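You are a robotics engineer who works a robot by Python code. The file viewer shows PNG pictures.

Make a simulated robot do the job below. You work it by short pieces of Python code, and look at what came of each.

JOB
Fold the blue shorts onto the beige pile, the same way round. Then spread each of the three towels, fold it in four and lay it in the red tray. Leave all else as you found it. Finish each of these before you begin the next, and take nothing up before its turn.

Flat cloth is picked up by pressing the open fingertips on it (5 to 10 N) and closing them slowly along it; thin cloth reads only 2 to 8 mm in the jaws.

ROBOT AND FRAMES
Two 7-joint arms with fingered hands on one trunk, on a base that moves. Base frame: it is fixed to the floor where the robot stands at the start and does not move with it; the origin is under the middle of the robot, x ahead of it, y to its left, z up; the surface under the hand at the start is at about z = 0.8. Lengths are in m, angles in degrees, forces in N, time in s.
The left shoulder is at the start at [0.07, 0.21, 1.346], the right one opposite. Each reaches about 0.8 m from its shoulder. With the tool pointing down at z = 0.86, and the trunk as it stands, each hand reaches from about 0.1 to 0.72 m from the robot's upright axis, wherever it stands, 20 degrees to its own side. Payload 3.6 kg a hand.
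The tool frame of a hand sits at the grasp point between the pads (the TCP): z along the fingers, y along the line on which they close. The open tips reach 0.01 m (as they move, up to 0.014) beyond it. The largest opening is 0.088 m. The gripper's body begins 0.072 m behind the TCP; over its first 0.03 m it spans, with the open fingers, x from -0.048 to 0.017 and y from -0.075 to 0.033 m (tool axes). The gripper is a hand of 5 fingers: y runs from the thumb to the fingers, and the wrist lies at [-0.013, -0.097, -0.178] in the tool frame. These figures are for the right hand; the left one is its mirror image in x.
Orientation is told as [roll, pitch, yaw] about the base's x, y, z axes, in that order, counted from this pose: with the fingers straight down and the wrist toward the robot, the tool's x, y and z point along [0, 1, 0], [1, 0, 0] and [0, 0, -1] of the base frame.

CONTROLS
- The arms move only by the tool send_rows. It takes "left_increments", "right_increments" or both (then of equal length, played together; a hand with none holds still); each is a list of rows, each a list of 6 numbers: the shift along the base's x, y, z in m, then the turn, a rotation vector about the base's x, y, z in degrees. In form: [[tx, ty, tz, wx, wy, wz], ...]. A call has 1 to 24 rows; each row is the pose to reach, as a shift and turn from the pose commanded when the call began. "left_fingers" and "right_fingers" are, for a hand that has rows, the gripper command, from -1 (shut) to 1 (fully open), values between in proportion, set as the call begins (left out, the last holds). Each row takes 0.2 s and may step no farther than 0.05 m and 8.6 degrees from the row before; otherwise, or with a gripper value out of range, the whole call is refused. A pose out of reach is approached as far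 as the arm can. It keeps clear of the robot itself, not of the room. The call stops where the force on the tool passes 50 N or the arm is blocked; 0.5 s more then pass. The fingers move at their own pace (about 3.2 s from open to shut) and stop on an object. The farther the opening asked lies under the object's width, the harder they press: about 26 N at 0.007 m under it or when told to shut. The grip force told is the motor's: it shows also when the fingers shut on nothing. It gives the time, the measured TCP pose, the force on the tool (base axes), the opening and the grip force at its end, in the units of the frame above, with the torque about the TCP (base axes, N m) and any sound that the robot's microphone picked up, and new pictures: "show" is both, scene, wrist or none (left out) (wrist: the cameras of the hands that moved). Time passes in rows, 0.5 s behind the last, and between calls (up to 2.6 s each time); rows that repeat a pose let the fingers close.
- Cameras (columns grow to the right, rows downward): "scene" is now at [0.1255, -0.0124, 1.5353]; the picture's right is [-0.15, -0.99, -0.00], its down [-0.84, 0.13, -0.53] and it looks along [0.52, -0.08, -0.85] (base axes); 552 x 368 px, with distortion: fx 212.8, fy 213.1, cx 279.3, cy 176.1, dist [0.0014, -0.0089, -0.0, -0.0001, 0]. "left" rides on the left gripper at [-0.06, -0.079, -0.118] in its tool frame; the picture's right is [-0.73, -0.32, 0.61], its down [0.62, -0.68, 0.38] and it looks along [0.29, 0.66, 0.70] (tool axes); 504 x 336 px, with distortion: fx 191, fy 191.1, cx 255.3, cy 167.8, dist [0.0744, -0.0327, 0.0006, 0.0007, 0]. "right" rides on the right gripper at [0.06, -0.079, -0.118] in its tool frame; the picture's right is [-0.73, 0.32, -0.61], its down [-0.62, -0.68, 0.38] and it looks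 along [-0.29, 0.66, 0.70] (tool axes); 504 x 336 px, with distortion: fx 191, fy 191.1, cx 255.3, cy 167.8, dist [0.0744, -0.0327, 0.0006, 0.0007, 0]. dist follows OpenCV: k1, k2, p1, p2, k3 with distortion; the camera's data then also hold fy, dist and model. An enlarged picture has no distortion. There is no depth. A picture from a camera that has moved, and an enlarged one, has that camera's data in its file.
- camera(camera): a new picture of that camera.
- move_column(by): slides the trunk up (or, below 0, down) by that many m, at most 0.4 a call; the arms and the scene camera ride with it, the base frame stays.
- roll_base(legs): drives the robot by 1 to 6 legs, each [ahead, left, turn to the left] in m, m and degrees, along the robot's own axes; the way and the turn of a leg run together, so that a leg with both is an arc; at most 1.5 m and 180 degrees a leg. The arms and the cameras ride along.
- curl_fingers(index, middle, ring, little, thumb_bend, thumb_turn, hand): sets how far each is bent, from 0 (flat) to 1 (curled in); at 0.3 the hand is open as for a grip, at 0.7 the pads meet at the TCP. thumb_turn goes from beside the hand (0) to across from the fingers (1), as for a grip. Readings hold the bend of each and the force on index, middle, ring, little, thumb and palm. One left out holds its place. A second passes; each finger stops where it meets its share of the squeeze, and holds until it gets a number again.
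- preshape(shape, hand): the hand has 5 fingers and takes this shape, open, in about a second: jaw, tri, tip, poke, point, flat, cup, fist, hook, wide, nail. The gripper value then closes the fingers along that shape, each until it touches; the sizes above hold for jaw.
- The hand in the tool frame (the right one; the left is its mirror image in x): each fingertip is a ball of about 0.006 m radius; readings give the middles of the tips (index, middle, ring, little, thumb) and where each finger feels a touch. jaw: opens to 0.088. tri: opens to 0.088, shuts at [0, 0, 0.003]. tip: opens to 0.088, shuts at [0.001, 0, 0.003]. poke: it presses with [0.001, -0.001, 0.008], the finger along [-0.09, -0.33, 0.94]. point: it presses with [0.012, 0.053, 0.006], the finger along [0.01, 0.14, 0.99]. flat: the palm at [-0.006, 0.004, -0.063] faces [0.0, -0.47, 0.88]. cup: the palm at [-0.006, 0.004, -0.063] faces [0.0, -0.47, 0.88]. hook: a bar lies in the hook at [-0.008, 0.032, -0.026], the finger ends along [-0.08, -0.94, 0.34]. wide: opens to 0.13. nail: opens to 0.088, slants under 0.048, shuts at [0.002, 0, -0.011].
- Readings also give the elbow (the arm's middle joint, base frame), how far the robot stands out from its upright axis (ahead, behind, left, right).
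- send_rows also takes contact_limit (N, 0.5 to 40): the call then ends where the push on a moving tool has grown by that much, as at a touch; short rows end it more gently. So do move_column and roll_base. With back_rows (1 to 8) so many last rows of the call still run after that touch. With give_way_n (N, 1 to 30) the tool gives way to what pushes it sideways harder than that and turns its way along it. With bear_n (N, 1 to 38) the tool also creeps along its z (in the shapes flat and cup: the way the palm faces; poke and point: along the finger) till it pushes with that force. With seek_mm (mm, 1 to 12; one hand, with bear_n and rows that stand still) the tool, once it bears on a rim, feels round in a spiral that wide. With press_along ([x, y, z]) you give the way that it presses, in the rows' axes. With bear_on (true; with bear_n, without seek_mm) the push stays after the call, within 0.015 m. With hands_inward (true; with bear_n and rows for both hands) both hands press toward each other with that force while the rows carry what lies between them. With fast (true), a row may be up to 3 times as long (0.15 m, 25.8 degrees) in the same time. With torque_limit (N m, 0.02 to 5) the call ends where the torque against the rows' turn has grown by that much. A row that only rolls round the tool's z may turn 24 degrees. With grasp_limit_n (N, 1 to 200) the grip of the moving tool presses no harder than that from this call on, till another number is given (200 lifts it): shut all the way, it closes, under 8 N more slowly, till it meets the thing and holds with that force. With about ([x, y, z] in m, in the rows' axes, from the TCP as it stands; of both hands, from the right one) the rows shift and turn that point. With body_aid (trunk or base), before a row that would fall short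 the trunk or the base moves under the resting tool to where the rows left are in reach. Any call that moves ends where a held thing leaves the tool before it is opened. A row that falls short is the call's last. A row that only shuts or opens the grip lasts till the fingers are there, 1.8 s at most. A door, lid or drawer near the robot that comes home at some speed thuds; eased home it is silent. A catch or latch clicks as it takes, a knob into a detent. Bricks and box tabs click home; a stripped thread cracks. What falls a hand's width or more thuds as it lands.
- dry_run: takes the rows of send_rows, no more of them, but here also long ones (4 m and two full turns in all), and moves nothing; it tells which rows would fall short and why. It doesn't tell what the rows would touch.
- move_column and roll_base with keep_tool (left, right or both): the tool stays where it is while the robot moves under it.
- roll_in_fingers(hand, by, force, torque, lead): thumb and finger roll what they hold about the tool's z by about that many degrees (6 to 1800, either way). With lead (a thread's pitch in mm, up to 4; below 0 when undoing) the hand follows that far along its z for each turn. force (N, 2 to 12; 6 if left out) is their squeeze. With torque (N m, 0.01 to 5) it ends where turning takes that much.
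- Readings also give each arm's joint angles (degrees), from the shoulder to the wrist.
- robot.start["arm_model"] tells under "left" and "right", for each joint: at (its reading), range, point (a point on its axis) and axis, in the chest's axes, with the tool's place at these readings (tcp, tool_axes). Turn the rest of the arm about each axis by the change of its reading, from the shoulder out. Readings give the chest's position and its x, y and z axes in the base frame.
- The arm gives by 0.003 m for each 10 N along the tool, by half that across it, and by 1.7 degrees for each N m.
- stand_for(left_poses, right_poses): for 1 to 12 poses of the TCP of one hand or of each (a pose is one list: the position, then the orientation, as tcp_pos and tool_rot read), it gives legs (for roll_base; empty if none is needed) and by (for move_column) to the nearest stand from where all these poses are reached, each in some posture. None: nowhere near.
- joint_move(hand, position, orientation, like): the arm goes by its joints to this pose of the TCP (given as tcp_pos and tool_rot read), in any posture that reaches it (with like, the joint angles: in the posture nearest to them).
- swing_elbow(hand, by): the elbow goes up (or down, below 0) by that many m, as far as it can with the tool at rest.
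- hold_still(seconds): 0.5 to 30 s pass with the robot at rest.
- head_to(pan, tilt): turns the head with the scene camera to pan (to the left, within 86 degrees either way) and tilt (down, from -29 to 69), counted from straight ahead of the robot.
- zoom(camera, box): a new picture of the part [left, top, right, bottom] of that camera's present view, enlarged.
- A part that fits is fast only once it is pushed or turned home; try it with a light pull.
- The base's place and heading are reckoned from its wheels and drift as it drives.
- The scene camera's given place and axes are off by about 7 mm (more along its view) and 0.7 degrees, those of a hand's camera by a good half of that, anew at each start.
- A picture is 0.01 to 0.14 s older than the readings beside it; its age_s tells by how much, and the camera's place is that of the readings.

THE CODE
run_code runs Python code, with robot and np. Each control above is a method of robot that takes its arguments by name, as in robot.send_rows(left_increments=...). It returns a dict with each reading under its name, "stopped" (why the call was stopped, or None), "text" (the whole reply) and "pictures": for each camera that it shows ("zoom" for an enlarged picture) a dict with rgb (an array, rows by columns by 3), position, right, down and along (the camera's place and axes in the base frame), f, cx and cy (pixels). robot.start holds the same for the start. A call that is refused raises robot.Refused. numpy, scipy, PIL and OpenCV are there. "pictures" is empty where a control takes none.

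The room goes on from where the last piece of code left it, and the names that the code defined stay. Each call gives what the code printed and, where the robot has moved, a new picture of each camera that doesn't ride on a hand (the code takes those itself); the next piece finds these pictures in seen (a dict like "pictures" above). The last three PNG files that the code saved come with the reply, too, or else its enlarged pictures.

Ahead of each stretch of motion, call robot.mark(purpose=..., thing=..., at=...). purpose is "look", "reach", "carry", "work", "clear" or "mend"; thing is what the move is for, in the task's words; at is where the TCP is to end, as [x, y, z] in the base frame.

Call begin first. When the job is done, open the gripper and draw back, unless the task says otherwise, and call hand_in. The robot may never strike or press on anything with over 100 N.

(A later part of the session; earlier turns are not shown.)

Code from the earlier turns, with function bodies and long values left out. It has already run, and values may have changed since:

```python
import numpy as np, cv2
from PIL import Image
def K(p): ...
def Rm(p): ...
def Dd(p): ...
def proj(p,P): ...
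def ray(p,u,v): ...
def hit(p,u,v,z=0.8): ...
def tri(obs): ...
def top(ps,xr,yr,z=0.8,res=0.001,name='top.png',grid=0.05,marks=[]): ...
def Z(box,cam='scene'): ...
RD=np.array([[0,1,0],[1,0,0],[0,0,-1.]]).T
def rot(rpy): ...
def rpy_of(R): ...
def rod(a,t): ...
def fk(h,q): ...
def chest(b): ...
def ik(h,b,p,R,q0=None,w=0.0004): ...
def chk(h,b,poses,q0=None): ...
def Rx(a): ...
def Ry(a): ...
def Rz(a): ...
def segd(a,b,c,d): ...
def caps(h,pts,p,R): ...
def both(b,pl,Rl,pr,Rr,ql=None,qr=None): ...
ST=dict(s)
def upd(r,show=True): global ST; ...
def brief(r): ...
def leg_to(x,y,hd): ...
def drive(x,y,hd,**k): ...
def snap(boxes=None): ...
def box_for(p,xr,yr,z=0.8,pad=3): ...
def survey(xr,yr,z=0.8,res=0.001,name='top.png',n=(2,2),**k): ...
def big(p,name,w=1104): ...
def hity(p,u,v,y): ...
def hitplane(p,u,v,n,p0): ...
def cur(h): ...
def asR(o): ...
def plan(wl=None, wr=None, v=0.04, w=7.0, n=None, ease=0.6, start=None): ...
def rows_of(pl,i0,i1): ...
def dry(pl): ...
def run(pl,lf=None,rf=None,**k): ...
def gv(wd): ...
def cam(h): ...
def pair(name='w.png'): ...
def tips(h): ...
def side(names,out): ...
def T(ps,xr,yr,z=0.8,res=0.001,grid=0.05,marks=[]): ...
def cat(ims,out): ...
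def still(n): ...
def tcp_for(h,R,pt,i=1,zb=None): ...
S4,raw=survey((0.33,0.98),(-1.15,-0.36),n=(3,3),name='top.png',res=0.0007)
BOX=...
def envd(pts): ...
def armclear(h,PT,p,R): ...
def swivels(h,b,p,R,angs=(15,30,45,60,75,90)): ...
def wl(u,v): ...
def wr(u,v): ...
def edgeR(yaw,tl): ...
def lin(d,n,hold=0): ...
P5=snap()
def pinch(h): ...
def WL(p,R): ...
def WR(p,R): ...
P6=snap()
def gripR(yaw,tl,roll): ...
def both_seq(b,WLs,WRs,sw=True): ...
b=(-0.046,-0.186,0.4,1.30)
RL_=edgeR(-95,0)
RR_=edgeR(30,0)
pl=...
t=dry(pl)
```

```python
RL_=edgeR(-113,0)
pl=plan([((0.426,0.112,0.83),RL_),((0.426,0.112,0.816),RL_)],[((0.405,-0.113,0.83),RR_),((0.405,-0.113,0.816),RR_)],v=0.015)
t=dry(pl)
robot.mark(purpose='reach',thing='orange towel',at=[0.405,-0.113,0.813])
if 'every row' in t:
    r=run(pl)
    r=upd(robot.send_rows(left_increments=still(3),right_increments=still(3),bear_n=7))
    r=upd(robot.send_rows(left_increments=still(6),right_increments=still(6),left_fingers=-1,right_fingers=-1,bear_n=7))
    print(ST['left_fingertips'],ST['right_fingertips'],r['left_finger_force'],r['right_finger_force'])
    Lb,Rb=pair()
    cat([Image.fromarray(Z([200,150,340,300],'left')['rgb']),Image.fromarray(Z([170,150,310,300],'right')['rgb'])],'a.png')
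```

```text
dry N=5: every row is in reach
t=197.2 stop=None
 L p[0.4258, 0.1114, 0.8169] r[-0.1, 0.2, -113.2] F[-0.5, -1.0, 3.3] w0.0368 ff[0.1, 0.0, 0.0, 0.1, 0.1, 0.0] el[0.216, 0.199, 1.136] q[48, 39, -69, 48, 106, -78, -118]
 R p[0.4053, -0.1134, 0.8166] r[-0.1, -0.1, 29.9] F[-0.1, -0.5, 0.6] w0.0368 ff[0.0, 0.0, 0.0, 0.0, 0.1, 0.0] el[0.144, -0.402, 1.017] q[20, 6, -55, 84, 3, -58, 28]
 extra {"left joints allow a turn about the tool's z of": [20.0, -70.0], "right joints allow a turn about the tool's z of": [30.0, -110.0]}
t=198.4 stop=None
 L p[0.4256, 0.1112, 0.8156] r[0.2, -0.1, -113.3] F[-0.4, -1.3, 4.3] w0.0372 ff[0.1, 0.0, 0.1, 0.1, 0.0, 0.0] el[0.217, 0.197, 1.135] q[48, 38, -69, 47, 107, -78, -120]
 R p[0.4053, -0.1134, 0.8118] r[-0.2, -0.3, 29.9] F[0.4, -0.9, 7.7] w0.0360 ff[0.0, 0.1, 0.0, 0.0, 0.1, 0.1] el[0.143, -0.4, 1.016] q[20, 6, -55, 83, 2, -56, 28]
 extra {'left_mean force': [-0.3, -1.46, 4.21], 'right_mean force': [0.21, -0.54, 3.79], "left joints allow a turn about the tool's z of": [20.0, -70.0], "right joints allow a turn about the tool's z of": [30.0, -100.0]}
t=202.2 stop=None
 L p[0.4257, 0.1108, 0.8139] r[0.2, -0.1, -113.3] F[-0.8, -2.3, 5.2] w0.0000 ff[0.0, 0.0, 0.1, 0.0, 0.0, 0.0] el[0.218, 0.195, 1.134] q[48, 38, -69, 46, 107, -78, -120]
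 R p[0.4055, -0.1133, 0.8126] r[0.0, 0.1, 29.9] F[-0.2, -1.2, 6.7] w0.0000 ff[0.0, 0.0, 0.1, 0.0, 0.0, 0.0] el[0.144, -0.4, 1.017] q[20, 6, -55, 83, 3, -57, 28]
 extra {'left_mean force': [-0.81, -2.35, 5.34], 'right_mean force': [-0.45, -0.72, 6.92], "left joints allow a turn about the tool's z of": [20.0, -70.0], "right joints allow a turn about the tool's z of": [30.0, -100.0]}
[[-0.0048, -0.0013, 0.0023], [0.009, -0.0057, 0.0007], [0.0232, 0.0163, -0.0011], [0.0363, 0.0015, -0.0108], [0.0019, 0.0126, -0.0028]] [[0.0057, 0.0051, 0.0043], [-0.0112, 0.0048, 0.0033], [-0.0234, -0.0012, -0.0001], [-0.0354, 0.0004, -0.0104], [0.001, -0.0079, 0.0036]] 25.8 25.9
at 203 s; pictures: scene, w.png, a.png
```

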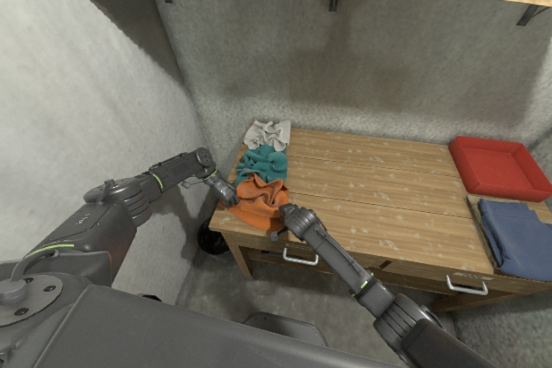

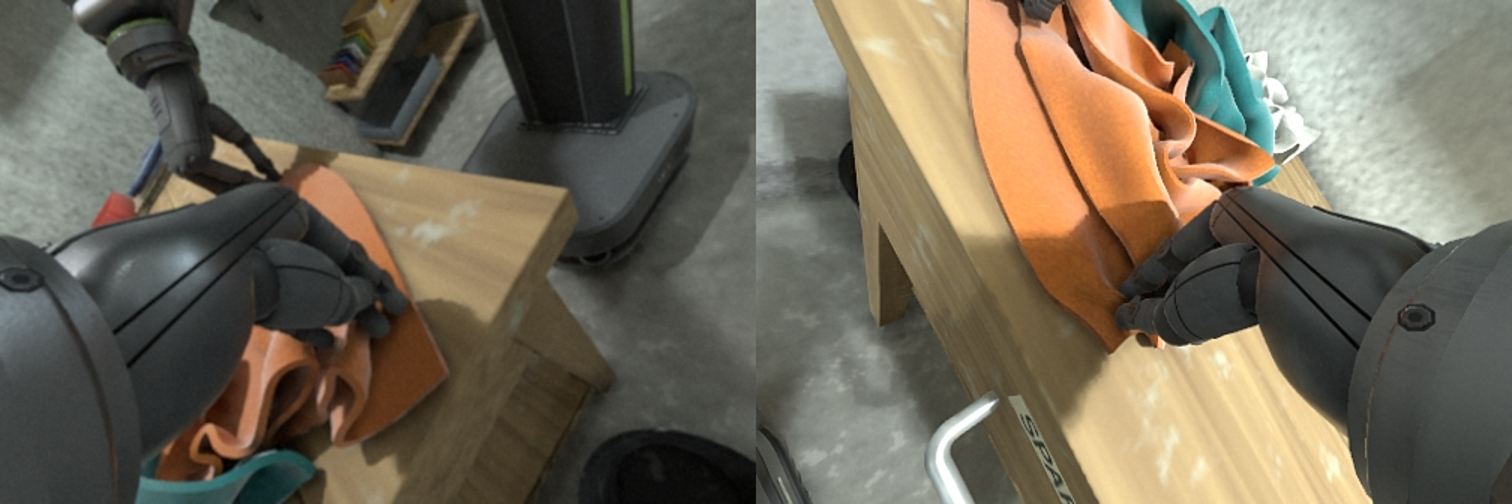

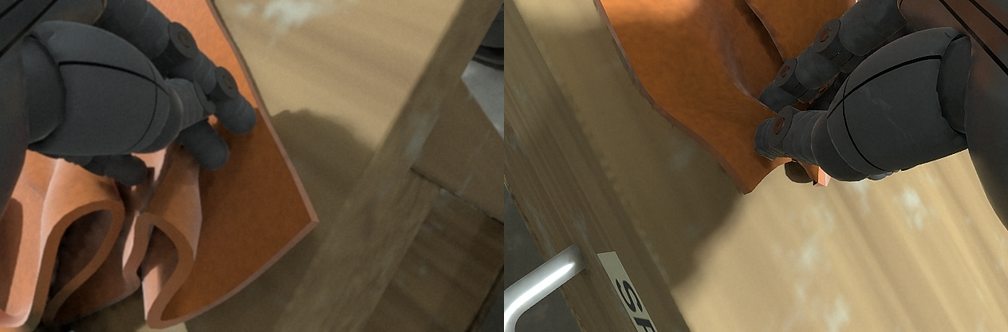

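```python
robot.mark(purpose='mend',thing='orange towel',at=[0.42,0.12,0.855])
pl=plan([((0.424,0.113,0.835),RL_),((0.418,0.12,0.855),edgeR(-105,0))],None,n=7)
r=run(pl,lf=gv(0.036))
Lb,Rb=pair()
S9,raw=survey((0.32,0.64),(-0.18,0.2),z=0.803,n=(1,1),name=None)
cat([T(Lb,(0.34,0.52),(0.0,0.2),0.803,0.00035,0.02,tips('left')),T(S9,(0.32,0.64),(-0.18,0.2),0.803,0.0006,0.02)],'a.png')
```

```text
t=204.7 stop=None
 L p[0.4181, 0.1215, 0.8529] r[-0.1, 0.6, -105.2] F[-0.3, -0.3, 0.2] w0.0344 ff[0.0, 0.1, 0.1, 0.0, 0.0, 0.0] el[0.1949, 0.242, 1.166] q[51, 49, -76, 63, 113, -71, -107]
 R p[0.4056, -0.1131, 0.8124] r[0.0, 0.1, 29.9] F[-0.2, -0.6, 8.4] w0.0000 ff[0.1, 0.0, 0.1, 0.1, 0.1, 0.1] el[0.144, -0.401, 1.0169] q[20, 6, -55, 83, 3, -57, 28]
 extra {"left joints allow a turn about the tool's z of": [80.0, -60.0]}
at 205 s; pictures: scene, w.png, a.png
```

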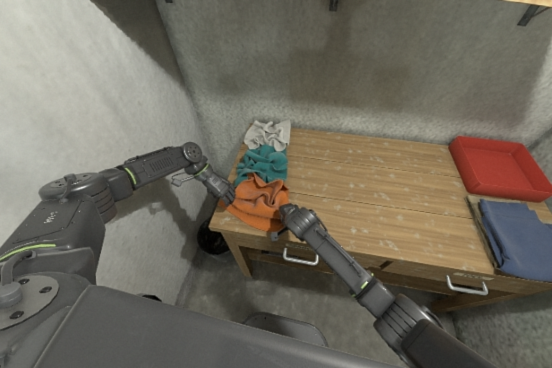

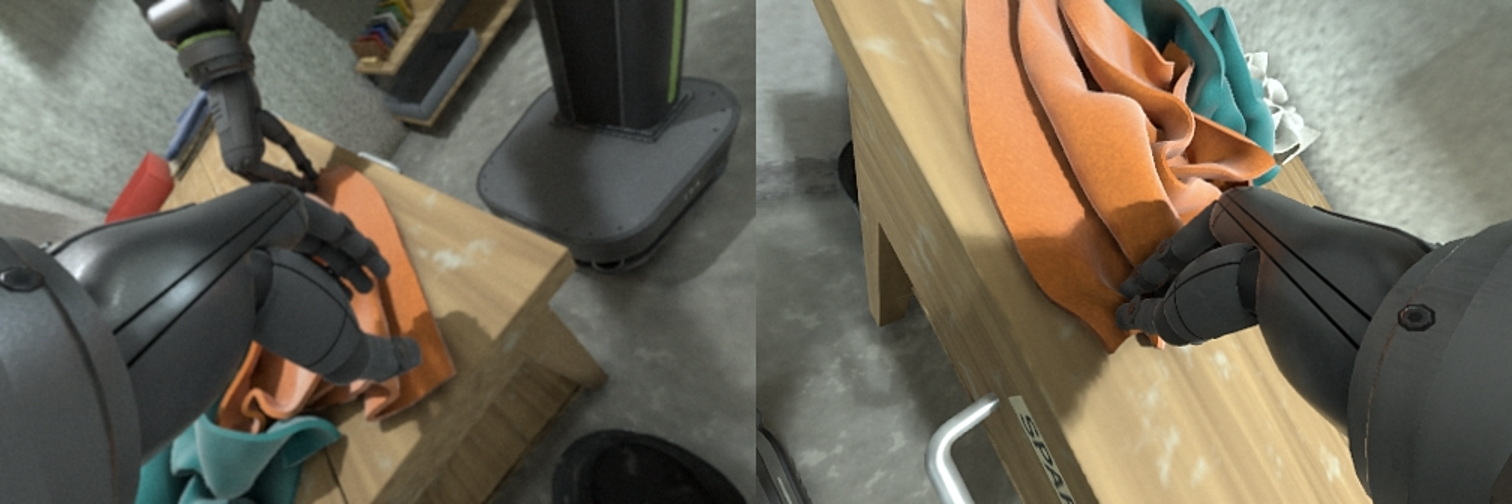

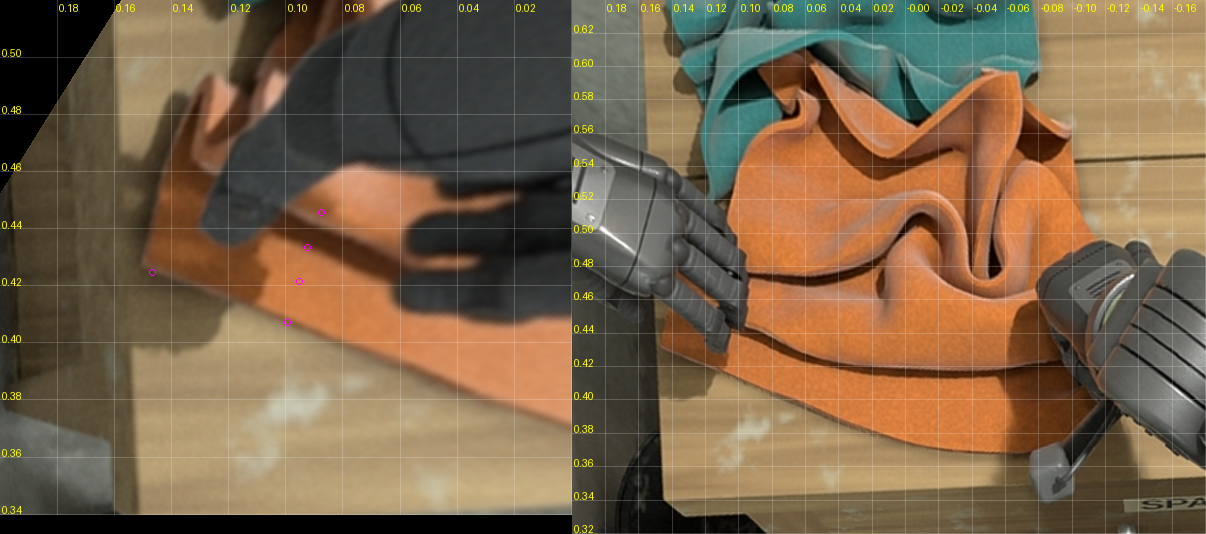

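```python
r=upd(robot.preshape(shape='tri',hand='left'))
print(ST['left_fingertips'],ST['left_bend'])
```

```text
t=205.6 stop=None
 L p[0.4181, 0.1213, 0.8532] r[-0.1, 0.6, -105.2] F[-0.3, -0.6, 0.1] w0.0812 ff[0.0, 0.0, 0.1, 0.1, 0.0, 0.0] el[0.1949, 0.242, 1.166] q[51, 49, -76, 63, 113, -71, -107]
 R p[0.4056, -0.1131, 0.8124] r[0.0, 0.1, 29.9] F[0.2, -0.5, 8.4] w0.0000 ff[0.1, 0.0, 0.1, 0.0, 0.0, 0.0] el[0.144, -0.401, 1.0169] q[20, 6, -55, 83, 3, -57, 28]
[[-0.0074, 0.0486, 0.0027], [0.0073, 0.0495, 0.0035], [0.0222, -0.0051, -0.0441], [0.0292, -0.0068, -0.0479], [0.0001, -0.049, 0.001]] [0.31, 0.3, 0.93, 0.93, 0.37, 0.98]
at 206 s; pictures: scene
```

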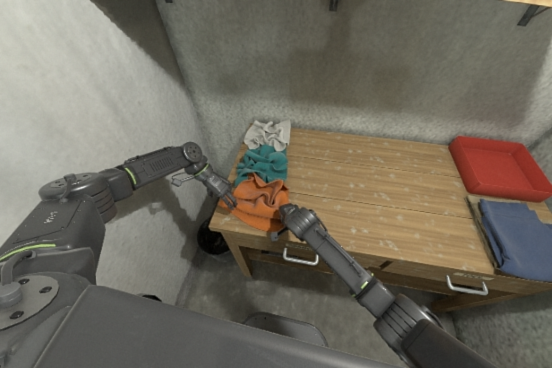

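```python
RL_=edgeR(-112,0)
pl=plan([((0.424,0.114,0.835),RL_),((0.425,0.113,0.816),RL_)],None,n=8)
r=run(pl,lf=gv(0.04))
r=upd(robot.send_rows(left_increments=still(4),bear_n=7));print(tips('left'))
r=upd(robot.send_rows(left_increments=still(6),left_fingers=-1,bear_n=7))
print(ST['left_fingertips'],r['left_finger_force'])
Lb,Rb=pair()
cat([Image.fromarray(Z([200,150,340,300],'left')['rgb'])],'a.png')
```

```text
t=209.6 stop=None
 L p[0.425, 0.1131, 0.8159] r[0.0, -0.2, -111.5] F[-0.7, -0.4, 0.1] w0.0400 ff[0.1, 0.1, 0.0, 0.1, 0.1, 0.0] el[0.218, 0.202, 1.143] q[50, 40, -76, 48, 112, -75, -119]
 R p[0.4055, -0.1131, 0.8124] r[0.0, 0.1, 30.0] F[-0.5, -0.7, 8.5] w0.0000 ff[0.0, 0.1, 0.0, 0.1, 0.0, 0.0] el[0.144, -0.401, 1.0169] q[20, 6, -55, 83, 3, -57, 28]
 extra {"left joints allow a turn about the tool's z of": [20.0, -60.0]}
t=210.6 stop=None
 L p[0.425, 0.1126, 0.8126] r[0.1, -0.3, -111.6] F[-0.4, -0.2, 6.5] w0.0400 ff[0.1, 0.0, 0.0, 0.0, 0.1, 0.0] el[0.22, 0.199, 1.141] q[50, 39, -75, 46, 112, -75, -120]
 R p[0.4053, -0.1132, 0.8124] r[0.0, 0.1, 30.0] F[0.2, 0.2, 8.5] w0.0000 ff[0.0, 0.0, 0.0, 0.0, 0.1, 0.1] el[0.144, -0.4, 1.017] q[20, 6, -55, 83, 3, -57, 28]
 extra {'left_mean force': [-0.53, 0.13, 3.17], 'right_mean force': [0.1, -0.37, 8.24], "left joints allow a turn about the tool's z of": [20.0, -60.0]}
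[[0.4088 0.0909 0.8097]
 [0.4228 0.0866 0.8093]
 [0.4468 0.1105 0.8581]
 [0.4562 0.1086 0.8651]
 [0.4343 0.1384 0.8102]]
t=214.2 stop=None
 L p[0.4249, 0.1112, 0.8127] r[0.0, -0.3, -111.7] F[-1.0, -2.5, 6.8] w0.0000 ff[0.0, 0.0, 0.0, 0.1, 0.1, 0.0] el[0.22, 0.198, 1.14] q[50, 39, -75, 46, 112, -75, -120]
 R p[0.4052, -0.113, 0.8125] r[0.1, 0.0, 29.9] F[0.3, 1.0, 7.8] w0.0000 ff[0.1, 0.0, 0.0, 0.0, 0.1, 0.0] el[0.144, -0.4, 1.017] q[20, 6, -55, 83, 3, -57, 28]
 extra {'left_mean force': [-0.88, -2.78, 6.3], 'right_mean force': [0.14, 1.1, 7.83], "left joints allow a turn about the tool's z of": [20.0, -60.0]}
[[-0.0076, 0.0063, 0.0042], [0.0077, 0.0079, 0.0027], [0.0214, -0.0047, -0.0543], [0.0307, -0.0052, -0.059], [0.0004, -0.0061, 0.0021]] 26.5
at 214 s; pictures: scene, w.png, a.png
```

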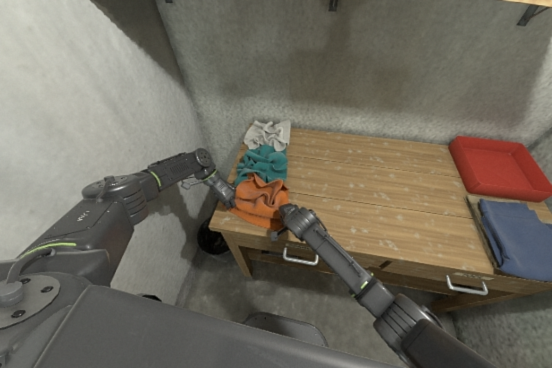

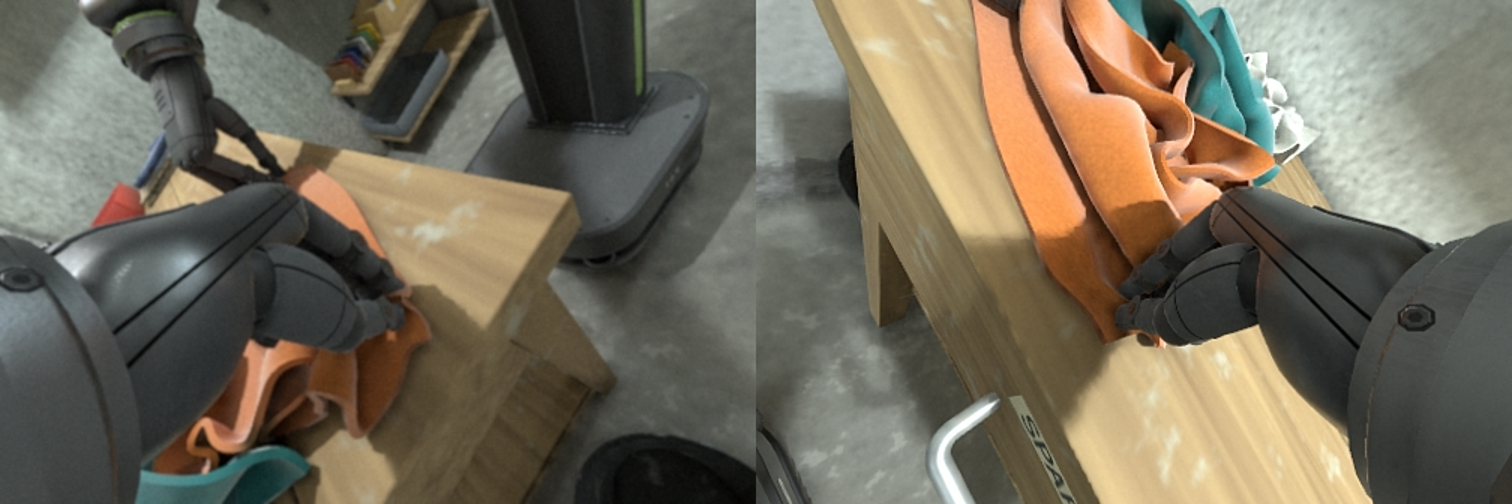

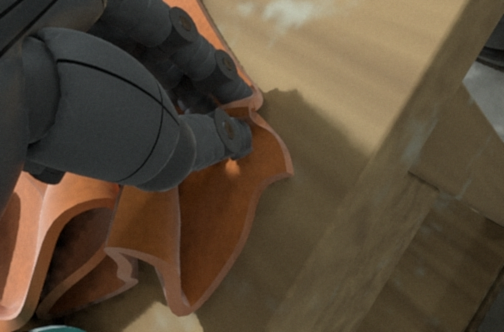

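```python
def tiltR(yaw,tl): return Ry(-tl)@Rz(yaw)@RD
robot.mark(purpose='work',thing='orange towel',at=[0.42,-0.16,1.02])
pl=plan([((0.41,0.105,0.85),tiltR(-105,3)),((0.40,0.085,0.93),tiltR(-92,15)),((0.42,0.05,1.02),tiltR(-80,28))],
        [((0.395,-0.115,0.85),tiltR(35,3)),((0.395,-0.135,0.93),tiltR(48,12)),((0.425,-0.17,1.02),tiltR(60,22))],v=0.028)
t=dry(pl)
if 'every row' in t:
    r=run(pl)
    big(Z([200,110,350,250]),'a.png',900);Lb,Rb=pair()
```

```text
dry N=10: every row is in reach
t=216.8 stop=None
 L p[0.4192, 0.0506, 1.0173] r[27.4, -4.4, -81.4] F[-0.1, -3.2, -0.4] w0.0000 ff[0.0, 0.1, 0.1, 0.1, 0.1, 0.0] el[0.103, 0.318, 1.242] q[50, 76, -69, 119, 87, -31, -56]
 R p[0.4246, -0.1694, 1.0176] r[-19.4, -10.7, 62.2] F[-0.1, 3.4, 0.1] w0.0000 ff[0.0, 0.1, 0.0, 0.0, 0.1, 0.0] el[0.199, -0.51, 1.075] q[34, 27, -54, 120, 25, -66, 1]
 extra {"left joints allow a turn about the tool's z of": [190.0, -10.0], "right joints allow a turn about the tool's z of": [70.0, -220.0]}
at 217 s; pictures: scene, a.png, w.png
```

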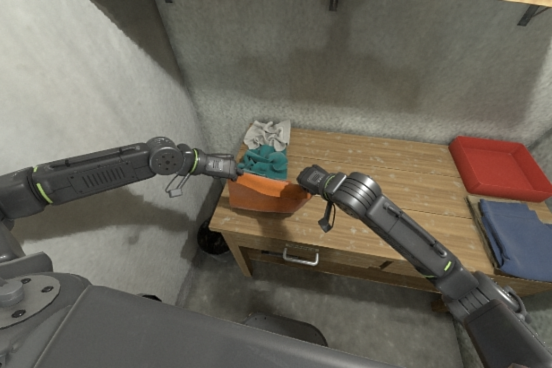

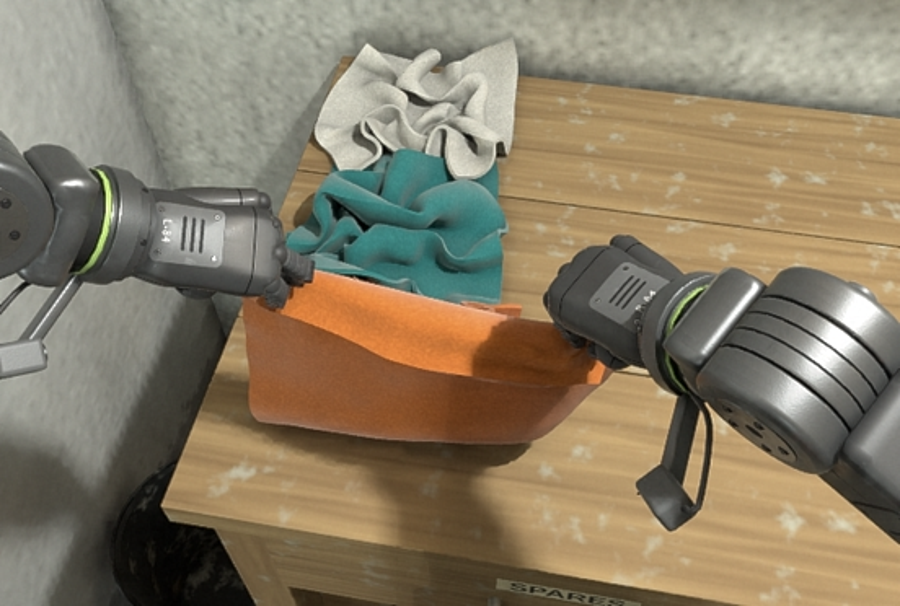

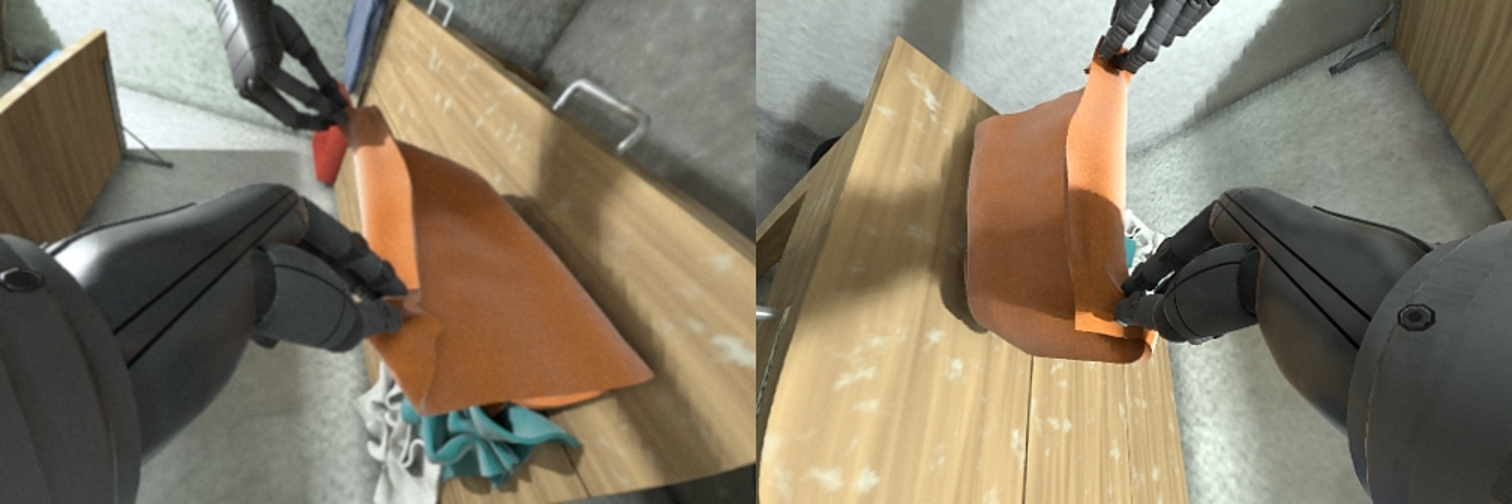

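```python
robot.mark(purpose='work',thing='orange towel',at=[0.55,-0.42,1.22])
pl=plan([((0.45,-0.02,1.13),tiltR(-72,38)),((0.55,-0.20,1.22),tiltR(-68,48))],
        [((0.458,-0.238,1.13),tiltR(62,34)),((0.56,-0.418,1.22),tiltR(64,46))],v=0.032)
both_seq(b,[((0.55,-0.20,1.22),tiltR(-68,48))],[((0.56,-0.418,1.22),tiltR(64,46))],False)
t=dry(pl)
if 'every row' in t:
    r=run(pl)
    big(Z([250,40,450,240]),'a.png',900);Lb,Rb=pair()
```

```text
L 0.000 0.0 [ 67  27 -59 108  36 -58 -10] [0.29 0.14 1.21] | R 0.000 0.0 [ 44  51 -23 108  70 -54 -45] [ 0.19 -0.63  1.17] clear 0.148
dry N=14: every row is in reach
t=220.8 stop=None
 L p[0.5504, -0.2015, 1.2203] r[45.9, -16.3, -74.9] F[0.6, -2.6, -1.1] w0.0000 ff[0.1, 0.0, 0.0, 0.1, 0.0, 0.0] el[0.292, 0.147, 1.218] q[70, 27, -62, 108, 36, -56, -6]
 R p[0.5602, -0.4195, 1.2195] r[-42.5, -18.6, 71.1] F[-0.9, 4.8, 1.5] w0.0000 ff[0.0, 0.0, 0.1, 0.1, 0.0, 0.1] el[0.174, -0.646, 1.207] q[50, 58, -34, 107, 75, -46, -43]
 extra {"left joints allow a turn about the tool's z of": [170.0, -90.0], "right joints allow a turn about the tool's z of": [120.0, -190.0]}
at 221 s; pictures: scene, a.png, w.png
```

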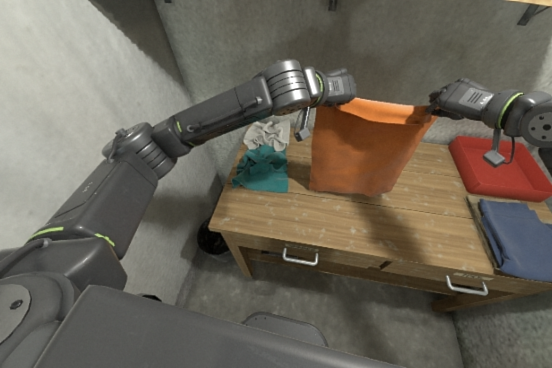

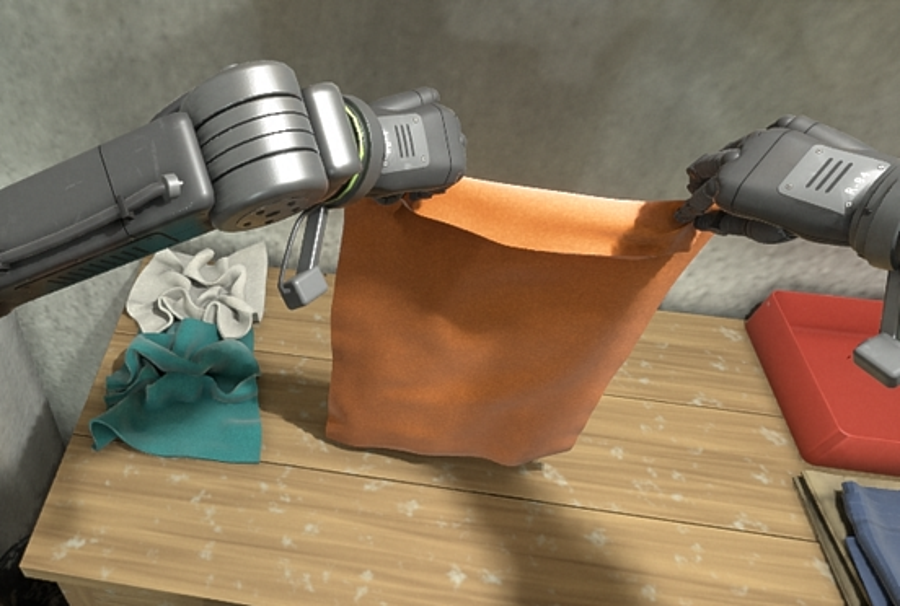

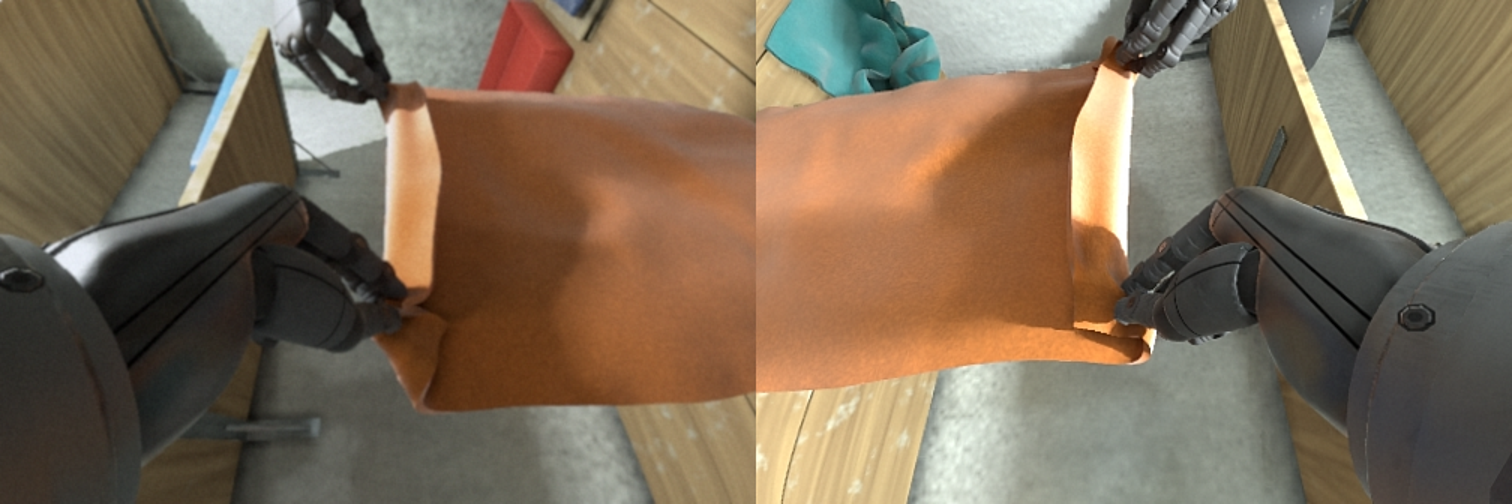

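```python
print('shelf corner',tri([wl(270,42),wr(1165,600)]) if False else '')
zl=Z([110,10,230,150],'left');zr=Z([290,0,420,160],'right');cat([Image.fromarray(zl['rgb']),Image.fromarray(zr['rgb'])],'b.png')
P7=snap()
# lower front edge of the back shelf from several scene views
def edge_plane(p,a,c): n=np.cross(ray(p,*a),ray(p,*c));return n/np.linalg.norm(n),np.array(p['position'])
obs=[edge_plane(P5,(0,61),(407,39)),edge_plane(P6,(0,78),(389,56)),edge_plane(S4[0],(0,27),(419,8)),edge_plane(wl(0,0)[0],(270/1.5,42/1.5),(200/1.5,200/1.5)),edge_plane(Rb,((1265-756)/1.5,0),((1352-756)/1.5,212/1.5))]
for y in(-0.2,-0.5):
    A=np.array([[n[0],n[2]] for n,o in obs]);c=np.array([n@o-n[1]*y for n,o in obs]);x=np.linalg.lstsq(A,c,rcond=None)[0];print(y,x,A@x-c)
```

```text
shelf corner 
-0.2 [0.6426 1.4009] [ 0.0004  0.     -0.0005 -0.0011 -0.001 ]
-0.5 [0.6587 1.4005] [ 0.0006  0.0006 -0.0014  0.0037  0.004 ]
at 224 s; pictures: b.png
```

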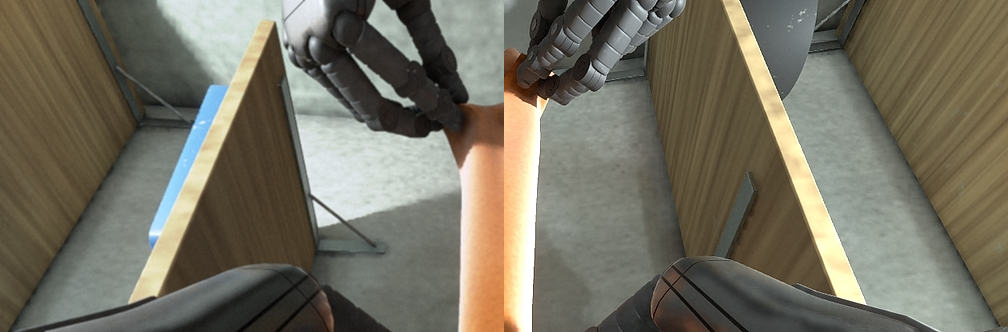

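```python
BOX['back']=((0.64,1.1),(-0.79,0.6),(1.40,1.5))
RL_=tiltR(-72,88);RR_=tiltR(68,88)
both_seq(b,[((0.58,-0.225,1.29),RL_)],[((0.59,-0.442,1.29),RR_)],False)
b2=(0.10,-0.30,0,1.30)
both_seq(b2,[((0.82,-0.225,1.28),RL_)],[((0.83,-0.442,1.28),RR_)],True)
swivels('left',b2,(0.82,-0.225,1.28),RL_,(15,30,45,60))
pl=plan([((0.58,-0.225,1.29),RL_)],[((0.59,-0.442,1.29),RR_)],v=0.02,w=6);t=dry(pl)
robot.mark(purpose='work',thing='orange towel',at=[0.59,-0.442,1.29])
if 'every row' in t:
    r=run(pl)
    big(Z([270,40,450,220]),'a.png',900);Lb,Rb=pair()
```

```text
L 0.000 0.0 [ 61  23 -59 106  -5 -37 -12] [0.29 0.12 1.17] | R 0.000 0.0 [ 33  50 -17 105  89 -19 -96] [ 0.16 -0.63  1.15] clear 0.147
L 0.000 0.0 [ 64  33 -57  87  13 -12 -23] [0.42 0.05 1.2 ] | R 0.000 0.0 [ 60  36 -49  84  59  -6 -67] [ 0.41 -0.68  1.19] clear 0.147
r d0.48  | 30: j6 23 [ 0.4  -0.61  1.13] 0.06 back2 | 45: j6 13 [ 0.4  -0.65  1.15] 0.06 back2 | 60: j6 4 [ 0.41 -0.68  1.19] 0.06 back2 | 80: j6 8 [ 0.41 -0.7   1.25] 0.06 back2
l d0.47  | 15: j6 30 [ 0.41 -0.06  1.11] 0.06 back2 | 30: j6 22 [ 0.41 -0.02  1.12] 0.06 back2 | 45: j6 14 [0.42 0.02 1.15] 0.06 back2 | 60: j6 6 [0.42 0.05 1.19] 0.06 back2
dry N=9: every row is in reach
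t=226.0 stop=None
 L p[0.5801, -0.2256, 1.289] r[87.6, -18.0, -89.2] F[2.5, -1.1, -2.2] w0.0000 ff[0.0, 0.0, 0.0, 0.1, 0.1, 0.1] el[0.287, 0.123, 1.18] q[63, 23, -61, 106, -6, -38, -9]
 R p[0.5907, -0.4435, 1.2892] r[-87.9, -21.8, 89.1] F[-1.7, 4.6, 2.6] w0.0000 ff[0.0, 0.0, 0.0, 0.0, 0.1, 0.0] el[0.153, -0.647, 1.181] q[38, 58, -27, 105, 100, -11, -101]
 extra {"left joints allow a turn about the tool's z of": [160.0, -40.0], "right joints allow a turn about the tool's z of": [140.0, -180.0]}
at 226 s; pictures: scene, a.png, w.png
```

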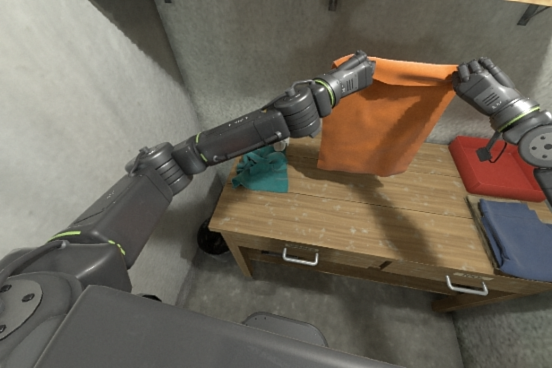

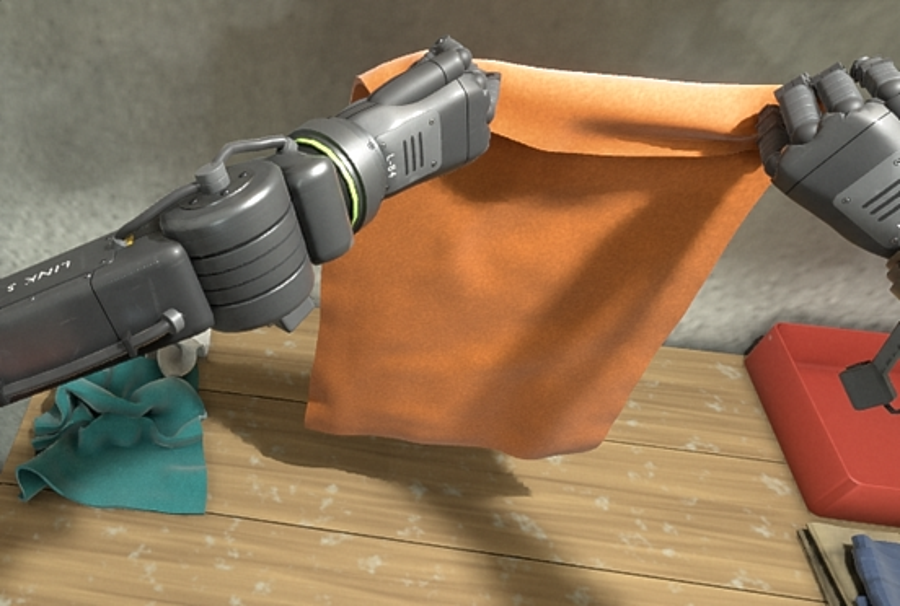

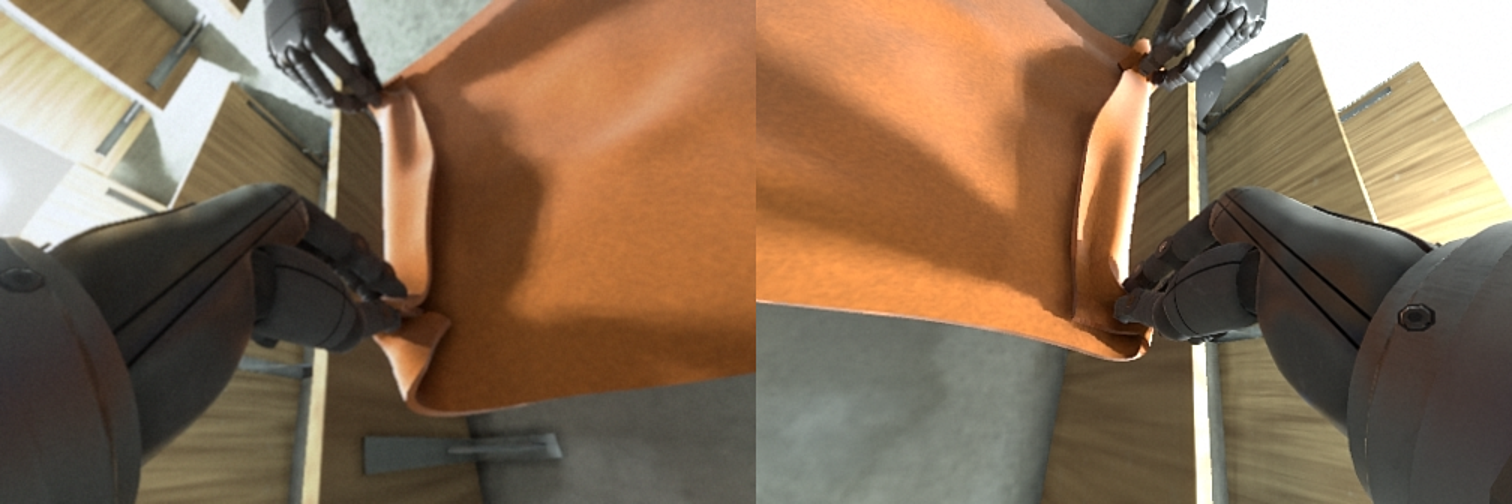

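```python
z=Z([270,40,450,220]);k=z['rgb'].shape[1]/900;big(z,'a.png',900)
for x in(0.59,0.61,0.63):
    print(x,[hitplane(z,u*k,v*k,[1,0.047,0],[x,-0.33,0]) for u,v in((306,428),(598,448))])
```

```text
0.59 [array([ 0.5836, -0.1946,  0.9335]), array([ 0.5967, -0.4729,  0.9586])]
0.61 [array([ 0.6037, -0.1957,  0.9108]), array([ 0.6173, -0.4852,  0.9369])]
0.63 [array([ 0.6237, -0.1968,  0.8881]), array([ 0.6379, -0.4974,  0.9152])]
at 228 s; pictures: a.png
```

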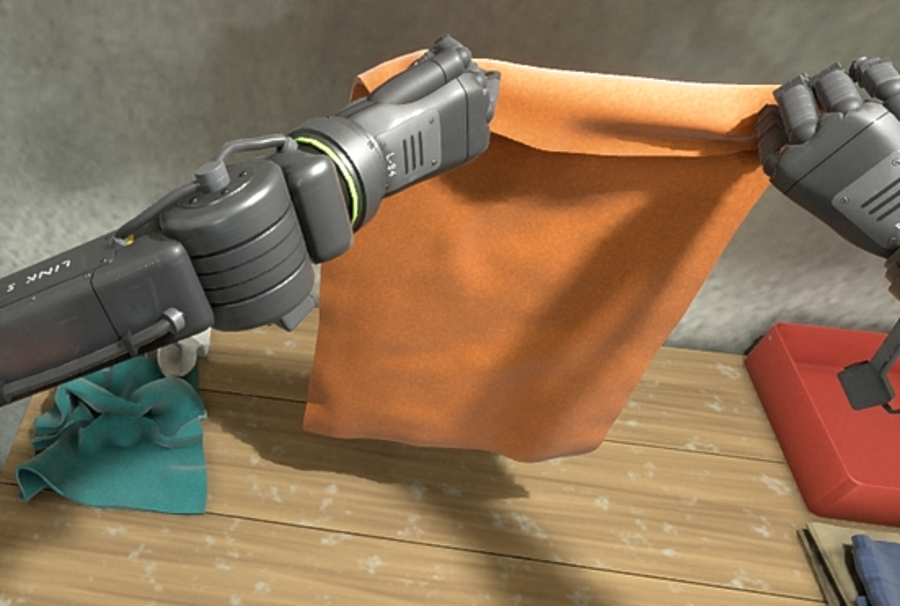

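```python
robot.mark(purpose='work',thing='orange towel',at=[0.82,-0.46,1.21])
r=drive(0.03,-0.32,0,keep_tool='both')
b=(*ST['robot x, y, heading'],1.30)
WLs=[((0.72,-0.238,1.265),tiltR(-70,78)),((0.812,-0.236,1.228),tiltR(-68,72))]
WRs=[((0.73,-0.454,1.257),tiltR(66,78)),((0.822,-0.452,1.214),tiltR(64,72))]
both_seq(b,WLs,WRs,True)
WL2=[((0.755,-0.238,1.183),tiltR(-68,62)),((0.57,-0.246,1.005),tiltR(-72,35)),((0.41,-0.253,0.852),tiltR(-78,10)),((0.352,-0.256,0.822),tiltR(-80,0))]
WR2=[((0.768,-0.454,1.168),tiltR(64,62)),((0.586,-0.462,0.992),tiltR(60,35)),((0.432,-0.469,0.847),tiltR(52,10)),((0.380,-0.471,0.822),tiltR(48,0))]
both_seq(b,WL2,WR2,False)
pl=plan(WLs,WRs,v=0.022);t=dry(pl);dry(plan(WLs+WL2,WRs+WR2))
```

```text
t=229.3 stop=None
 L p[0.5816, -0.2258, 1.2898] r[88.1, -18.2, -89.4] F[2.4, -1.3, -2.0] w0.0000 ff[0.0, 0.0, 0.0, 0.0, 0.0, 0.0] el[0.288, 0.123, 1.178] q[62, 25, -61, 108, -6, -37, -9]
 R p[0.5918, -0.4441, 1.289] r[-87.9, -21.9, 89.1] F[-2.1, 5.3, 2.2] w0.0000 ff[0.0, 0.0, 0.0, 0.0, 0.0, 0.0] el[0.157, -0.669, 1.202] q[43, 62, -36, 107, 90, -4, -87]
 extra {'cut short': 'leg 1'}
 base [-0.0418, -0.1953, 0.8] [0.64, 0.27, 0.38, 0.55] [-0.0372, -0.1981, 1.3009]
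L 0.000 0.0 [ 77  12 -70  64  10 -15  -7] [0.33 0.05 1.24] | R 0.000 0.0 [  58   34  -29   64  106  -29 -118] [ 0.27 -0.57  1.18] clear 0.146
r d0.54  | 30: j6 37 [ 0.28 -0.54  1.17] 0.07 back2 | 45: j6 30 [ 0.27 -0.57  1.19] 0.07 back2 | 60: j6 25 [ 0.27 -0.59  1.22] 0.07 back2 | 80: j6 22 [ 0.26 -0.61  1.26] 0.07 back2
L 0.027 1.7 [ 86 -10 -88  11   7  12  17] [ 0.32 -0.06  1.28] | R 0.021 3.5 [  79   15  -22   11  115  -39 -150] [ 0.33 -0.47  1.27] clear 0.147
right far 0.629
L 0.000 0.1 [ 73  -1 -55  39  63 -17 -67] [ 0.33 -0.01  1.23] | R 0.000 0.0 [  66   25  -31   37  106  -38 -120] [ 0.31 -0.52  1.21] clear 0.147
L 0.000 0.0 [ 45  13 -54  84  35 -46 -31] [0.25 0.06 1.1 ] | R 0.000 0.0 [ 35  51 -41  84  87 -31 -67] [ 0.17 -0.63  1.14] clear 0.147
L 0.000 0.0 [ 31  16 -61  88  43 -51 -29] [0.19 0.07 1.05] | R 0.000 0.0 [ 16  58 -46  93  79 -28 -43] [ 0.11 -0.66  1.13] clear 0.147
L 0.000 0.0 [ 27  16 -63  88  49 -54 -29] [0.18 0.08 1.04] | R 0.000 0.0 [ 12  60 -47  96  74 -31 -32] [ 0.09 -0.66  1.14] clear 0.147
dry N=13: left hand would fall short: row 11, 12, 13 (row 11: the arm is stretched; short by 0.006 m and 0.0 degrees; no clear posture reaches the last pose from here; it does with the base 0.1 m ahead and 0.0 to the left; with body_aid the robot looks for a place from which the rows are in reach)
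right hand would fall short: row 11, 12, 13 (row 11: the arm is stretched; short by 0.007 m and 0.0 degrees; no clear posture reaches the last pose from here; it does with the base 0.1 m ahead and 0.0 to the left; with body_aid the robot looks for a place from which the rows are in reach)
dry N=26: left hand would fall short: row 7, 8 (row 7: the arm is stretched; short by 0.02 m and 1.0 degrees; another posture of the arm reaches the last pose; with body_aid the robot looks for a place from which the rows are in reach)
right hand would fall short: row 7, 8 (row 7: the arm is stretched; short by 0.021 m and 1.0 degrees; another posture of the arm reaches the last pose; with body_aid the robot looks for a place from which the rows are in reach)
at 230 s; pictures: scene
```

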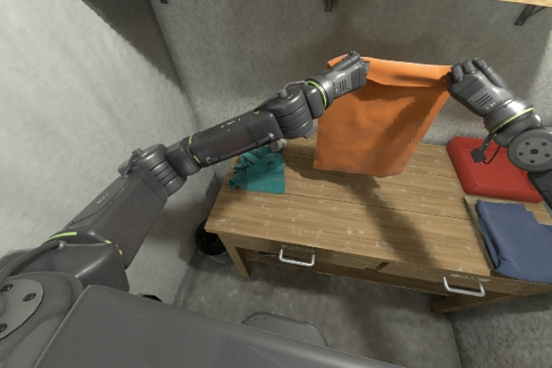

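```python
r=drive(0.035,-0.29,0)
b=(*ST['robot x, y, heading'],1.30)
WLs=[((0.74,-0.27,1.262),tiltR(-70,78)),((0.812,-0.236,1.228),tiltR(-68,72))]
WRs=[((0.75,-0.486,1.254),tiltR(66,78)),((0.822,-0.452,1.214),tiltR(64,72))]
pl=plan(WLs,WRs,v=0.02);t=dry(pl);t2=dry(plan(WLs+WL2,WRs+WR2))
if 'every row' in t:
    r=run(pl)
    big(Z([230,30,420,220]),'a.png',800)
```

```text
t=232.6 stop=None
 L p[0.6543, -0.3299, 1.2902] r[88.2, -18.2, -90.1] F[2.7, -1.5, -2.1] w0.0000 ff[0.0, 0.0, 0.1, 0.0, 0.1, 0.1] el[0.366, 0.021, 1.177] q[62, 25, -61, 108, -7, -37, -9]
 R p[0.6618, -0.5476, 1.2899] r[-88.0, -21.8, 88.4] F[-2.1, 4.5, 2.0] w0.0000 ff[0.1, 0.1, 0.0, 0.0, 0.0, 0.0] el[0.226, -0.768, 1.202] q[43, 62, -36, 107, 89, -4, -86]
 base [0.0339, -0.2949, -0.3] [0.64, 0.27, 0.39, 0.55] [0.036, -0.2941, 1.3009]
dry N=12: every row is in reach
dry N=24: every row is in reach
t=235.6 stop=None
 L p[0.8139, -0.236, 1.2272] r[70.6, -21.2, -83.0] F[2.1, -0.9, -1.3] w0.0000 ff[0.0, 0.1, 0.1, 0.0, 0.0, 0.0] el[0.389, 0.023, 1.253] q[79, 26, -78, 66, 27, -7, -10]
 R p[0.8236, -0.4509, 1.2133] r[-70.1, -24.5, 81.4] F[-1.7, 3.6, 2.4] w0.0000 ff[0.0, 0.0, 0.0, 0.1, 0.1, 0.0] el[0.363, -0.619, 1.184] q[62, 25, -42, 62, 92, -20, -99]
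 extra {"left joints allow a turn about the tool's z of": [40.0, -50.0], "right joints allow a turn about the tool's z of": [360.0, -220.0]}
at 236 s; pictures: scene, a.png
```

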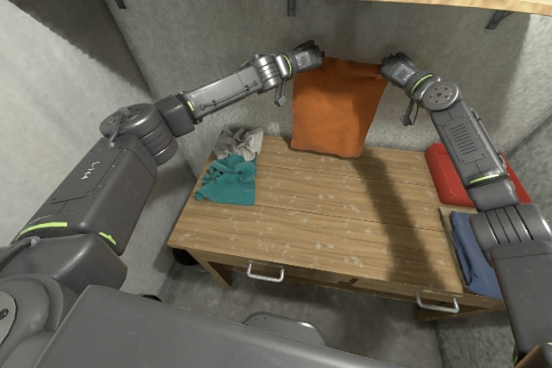

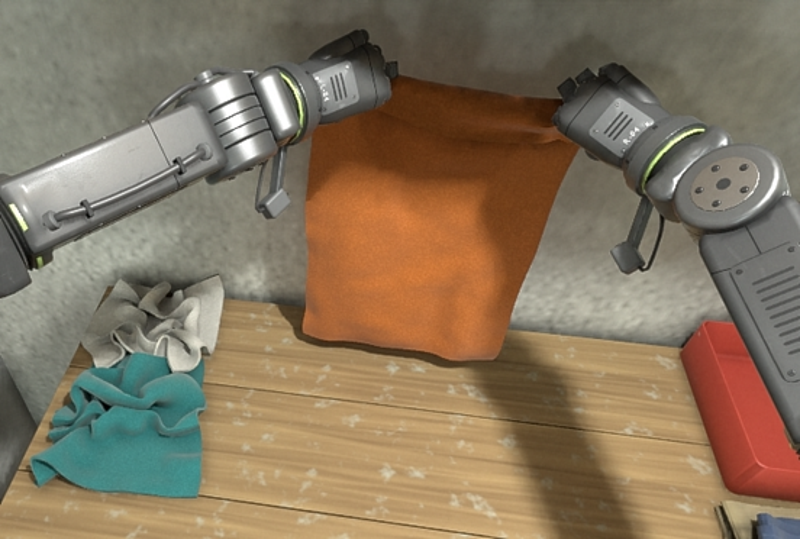

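```python
WL2=[((0.755,-0.238,1.192),tiltR(-68,62)),((0.57,-0.246,1.012),tiltR(-72,35)),((0.41,-0.253,0.857),tiltR(-78,10)),((0.352,-0.256,0.822),tiltR(-80,0))]
WR2=[((0.768,-0.454,1.179),tiltR(64,62)),((0.586,-0.462,1.0),tiltR(60,35)),((0.432,-0.469,0.852),tiltR(52,10)),((0.380,-0.471,0.822),tiltR(48,0))]
robot.mark(purpose='work',thing='orange towel',at=[0.38,-0.471,0.822])
pl=plan(WL2,WR2,v=0.034,ease=0.4);t=dry(pl)
if 'every row' in t:
    r=run(pl)
    S9,raw=survey((0.28,0.88),(-0.60,-0.12),z=0.803,n=(2,2),name='a.png',res=0.0007);Lb,Rb=pair()
```

```text
dry N=20: every row is in reach
t=240.4 stop=None
 L p[0.3507, -0.2556, 0.8226] r[0.2, 0.1, -80.3] F[-0.1, -0.9, 0.2] w0.0000 ff[0.0, 0.0, 0.1, 0.0, 0.0, 0.1] el[0.284, 0.098, 1.129] q[48, 42, -101, 110, 42, -31, 2]
 R p[0.3785, -0.4712, 0.8229] r[0.0, -0.2, 47.9] F[1.0, 0.8, -0.9] w0.0000 ff[0.1, 0.0, 0.0, 0.1, 0.0, 0.1] el[0.113, -0.734, 1.096] q[-3, 52, -40, 114, 39, -38, -5]
 extra {"left joints allow a turn about the tool's z of": [20.0, -110.0], "right joints allow a turn about the tool's z of": [100.0, -230.0]}
at 241 s; pictures: scene, a.png, w.png
```

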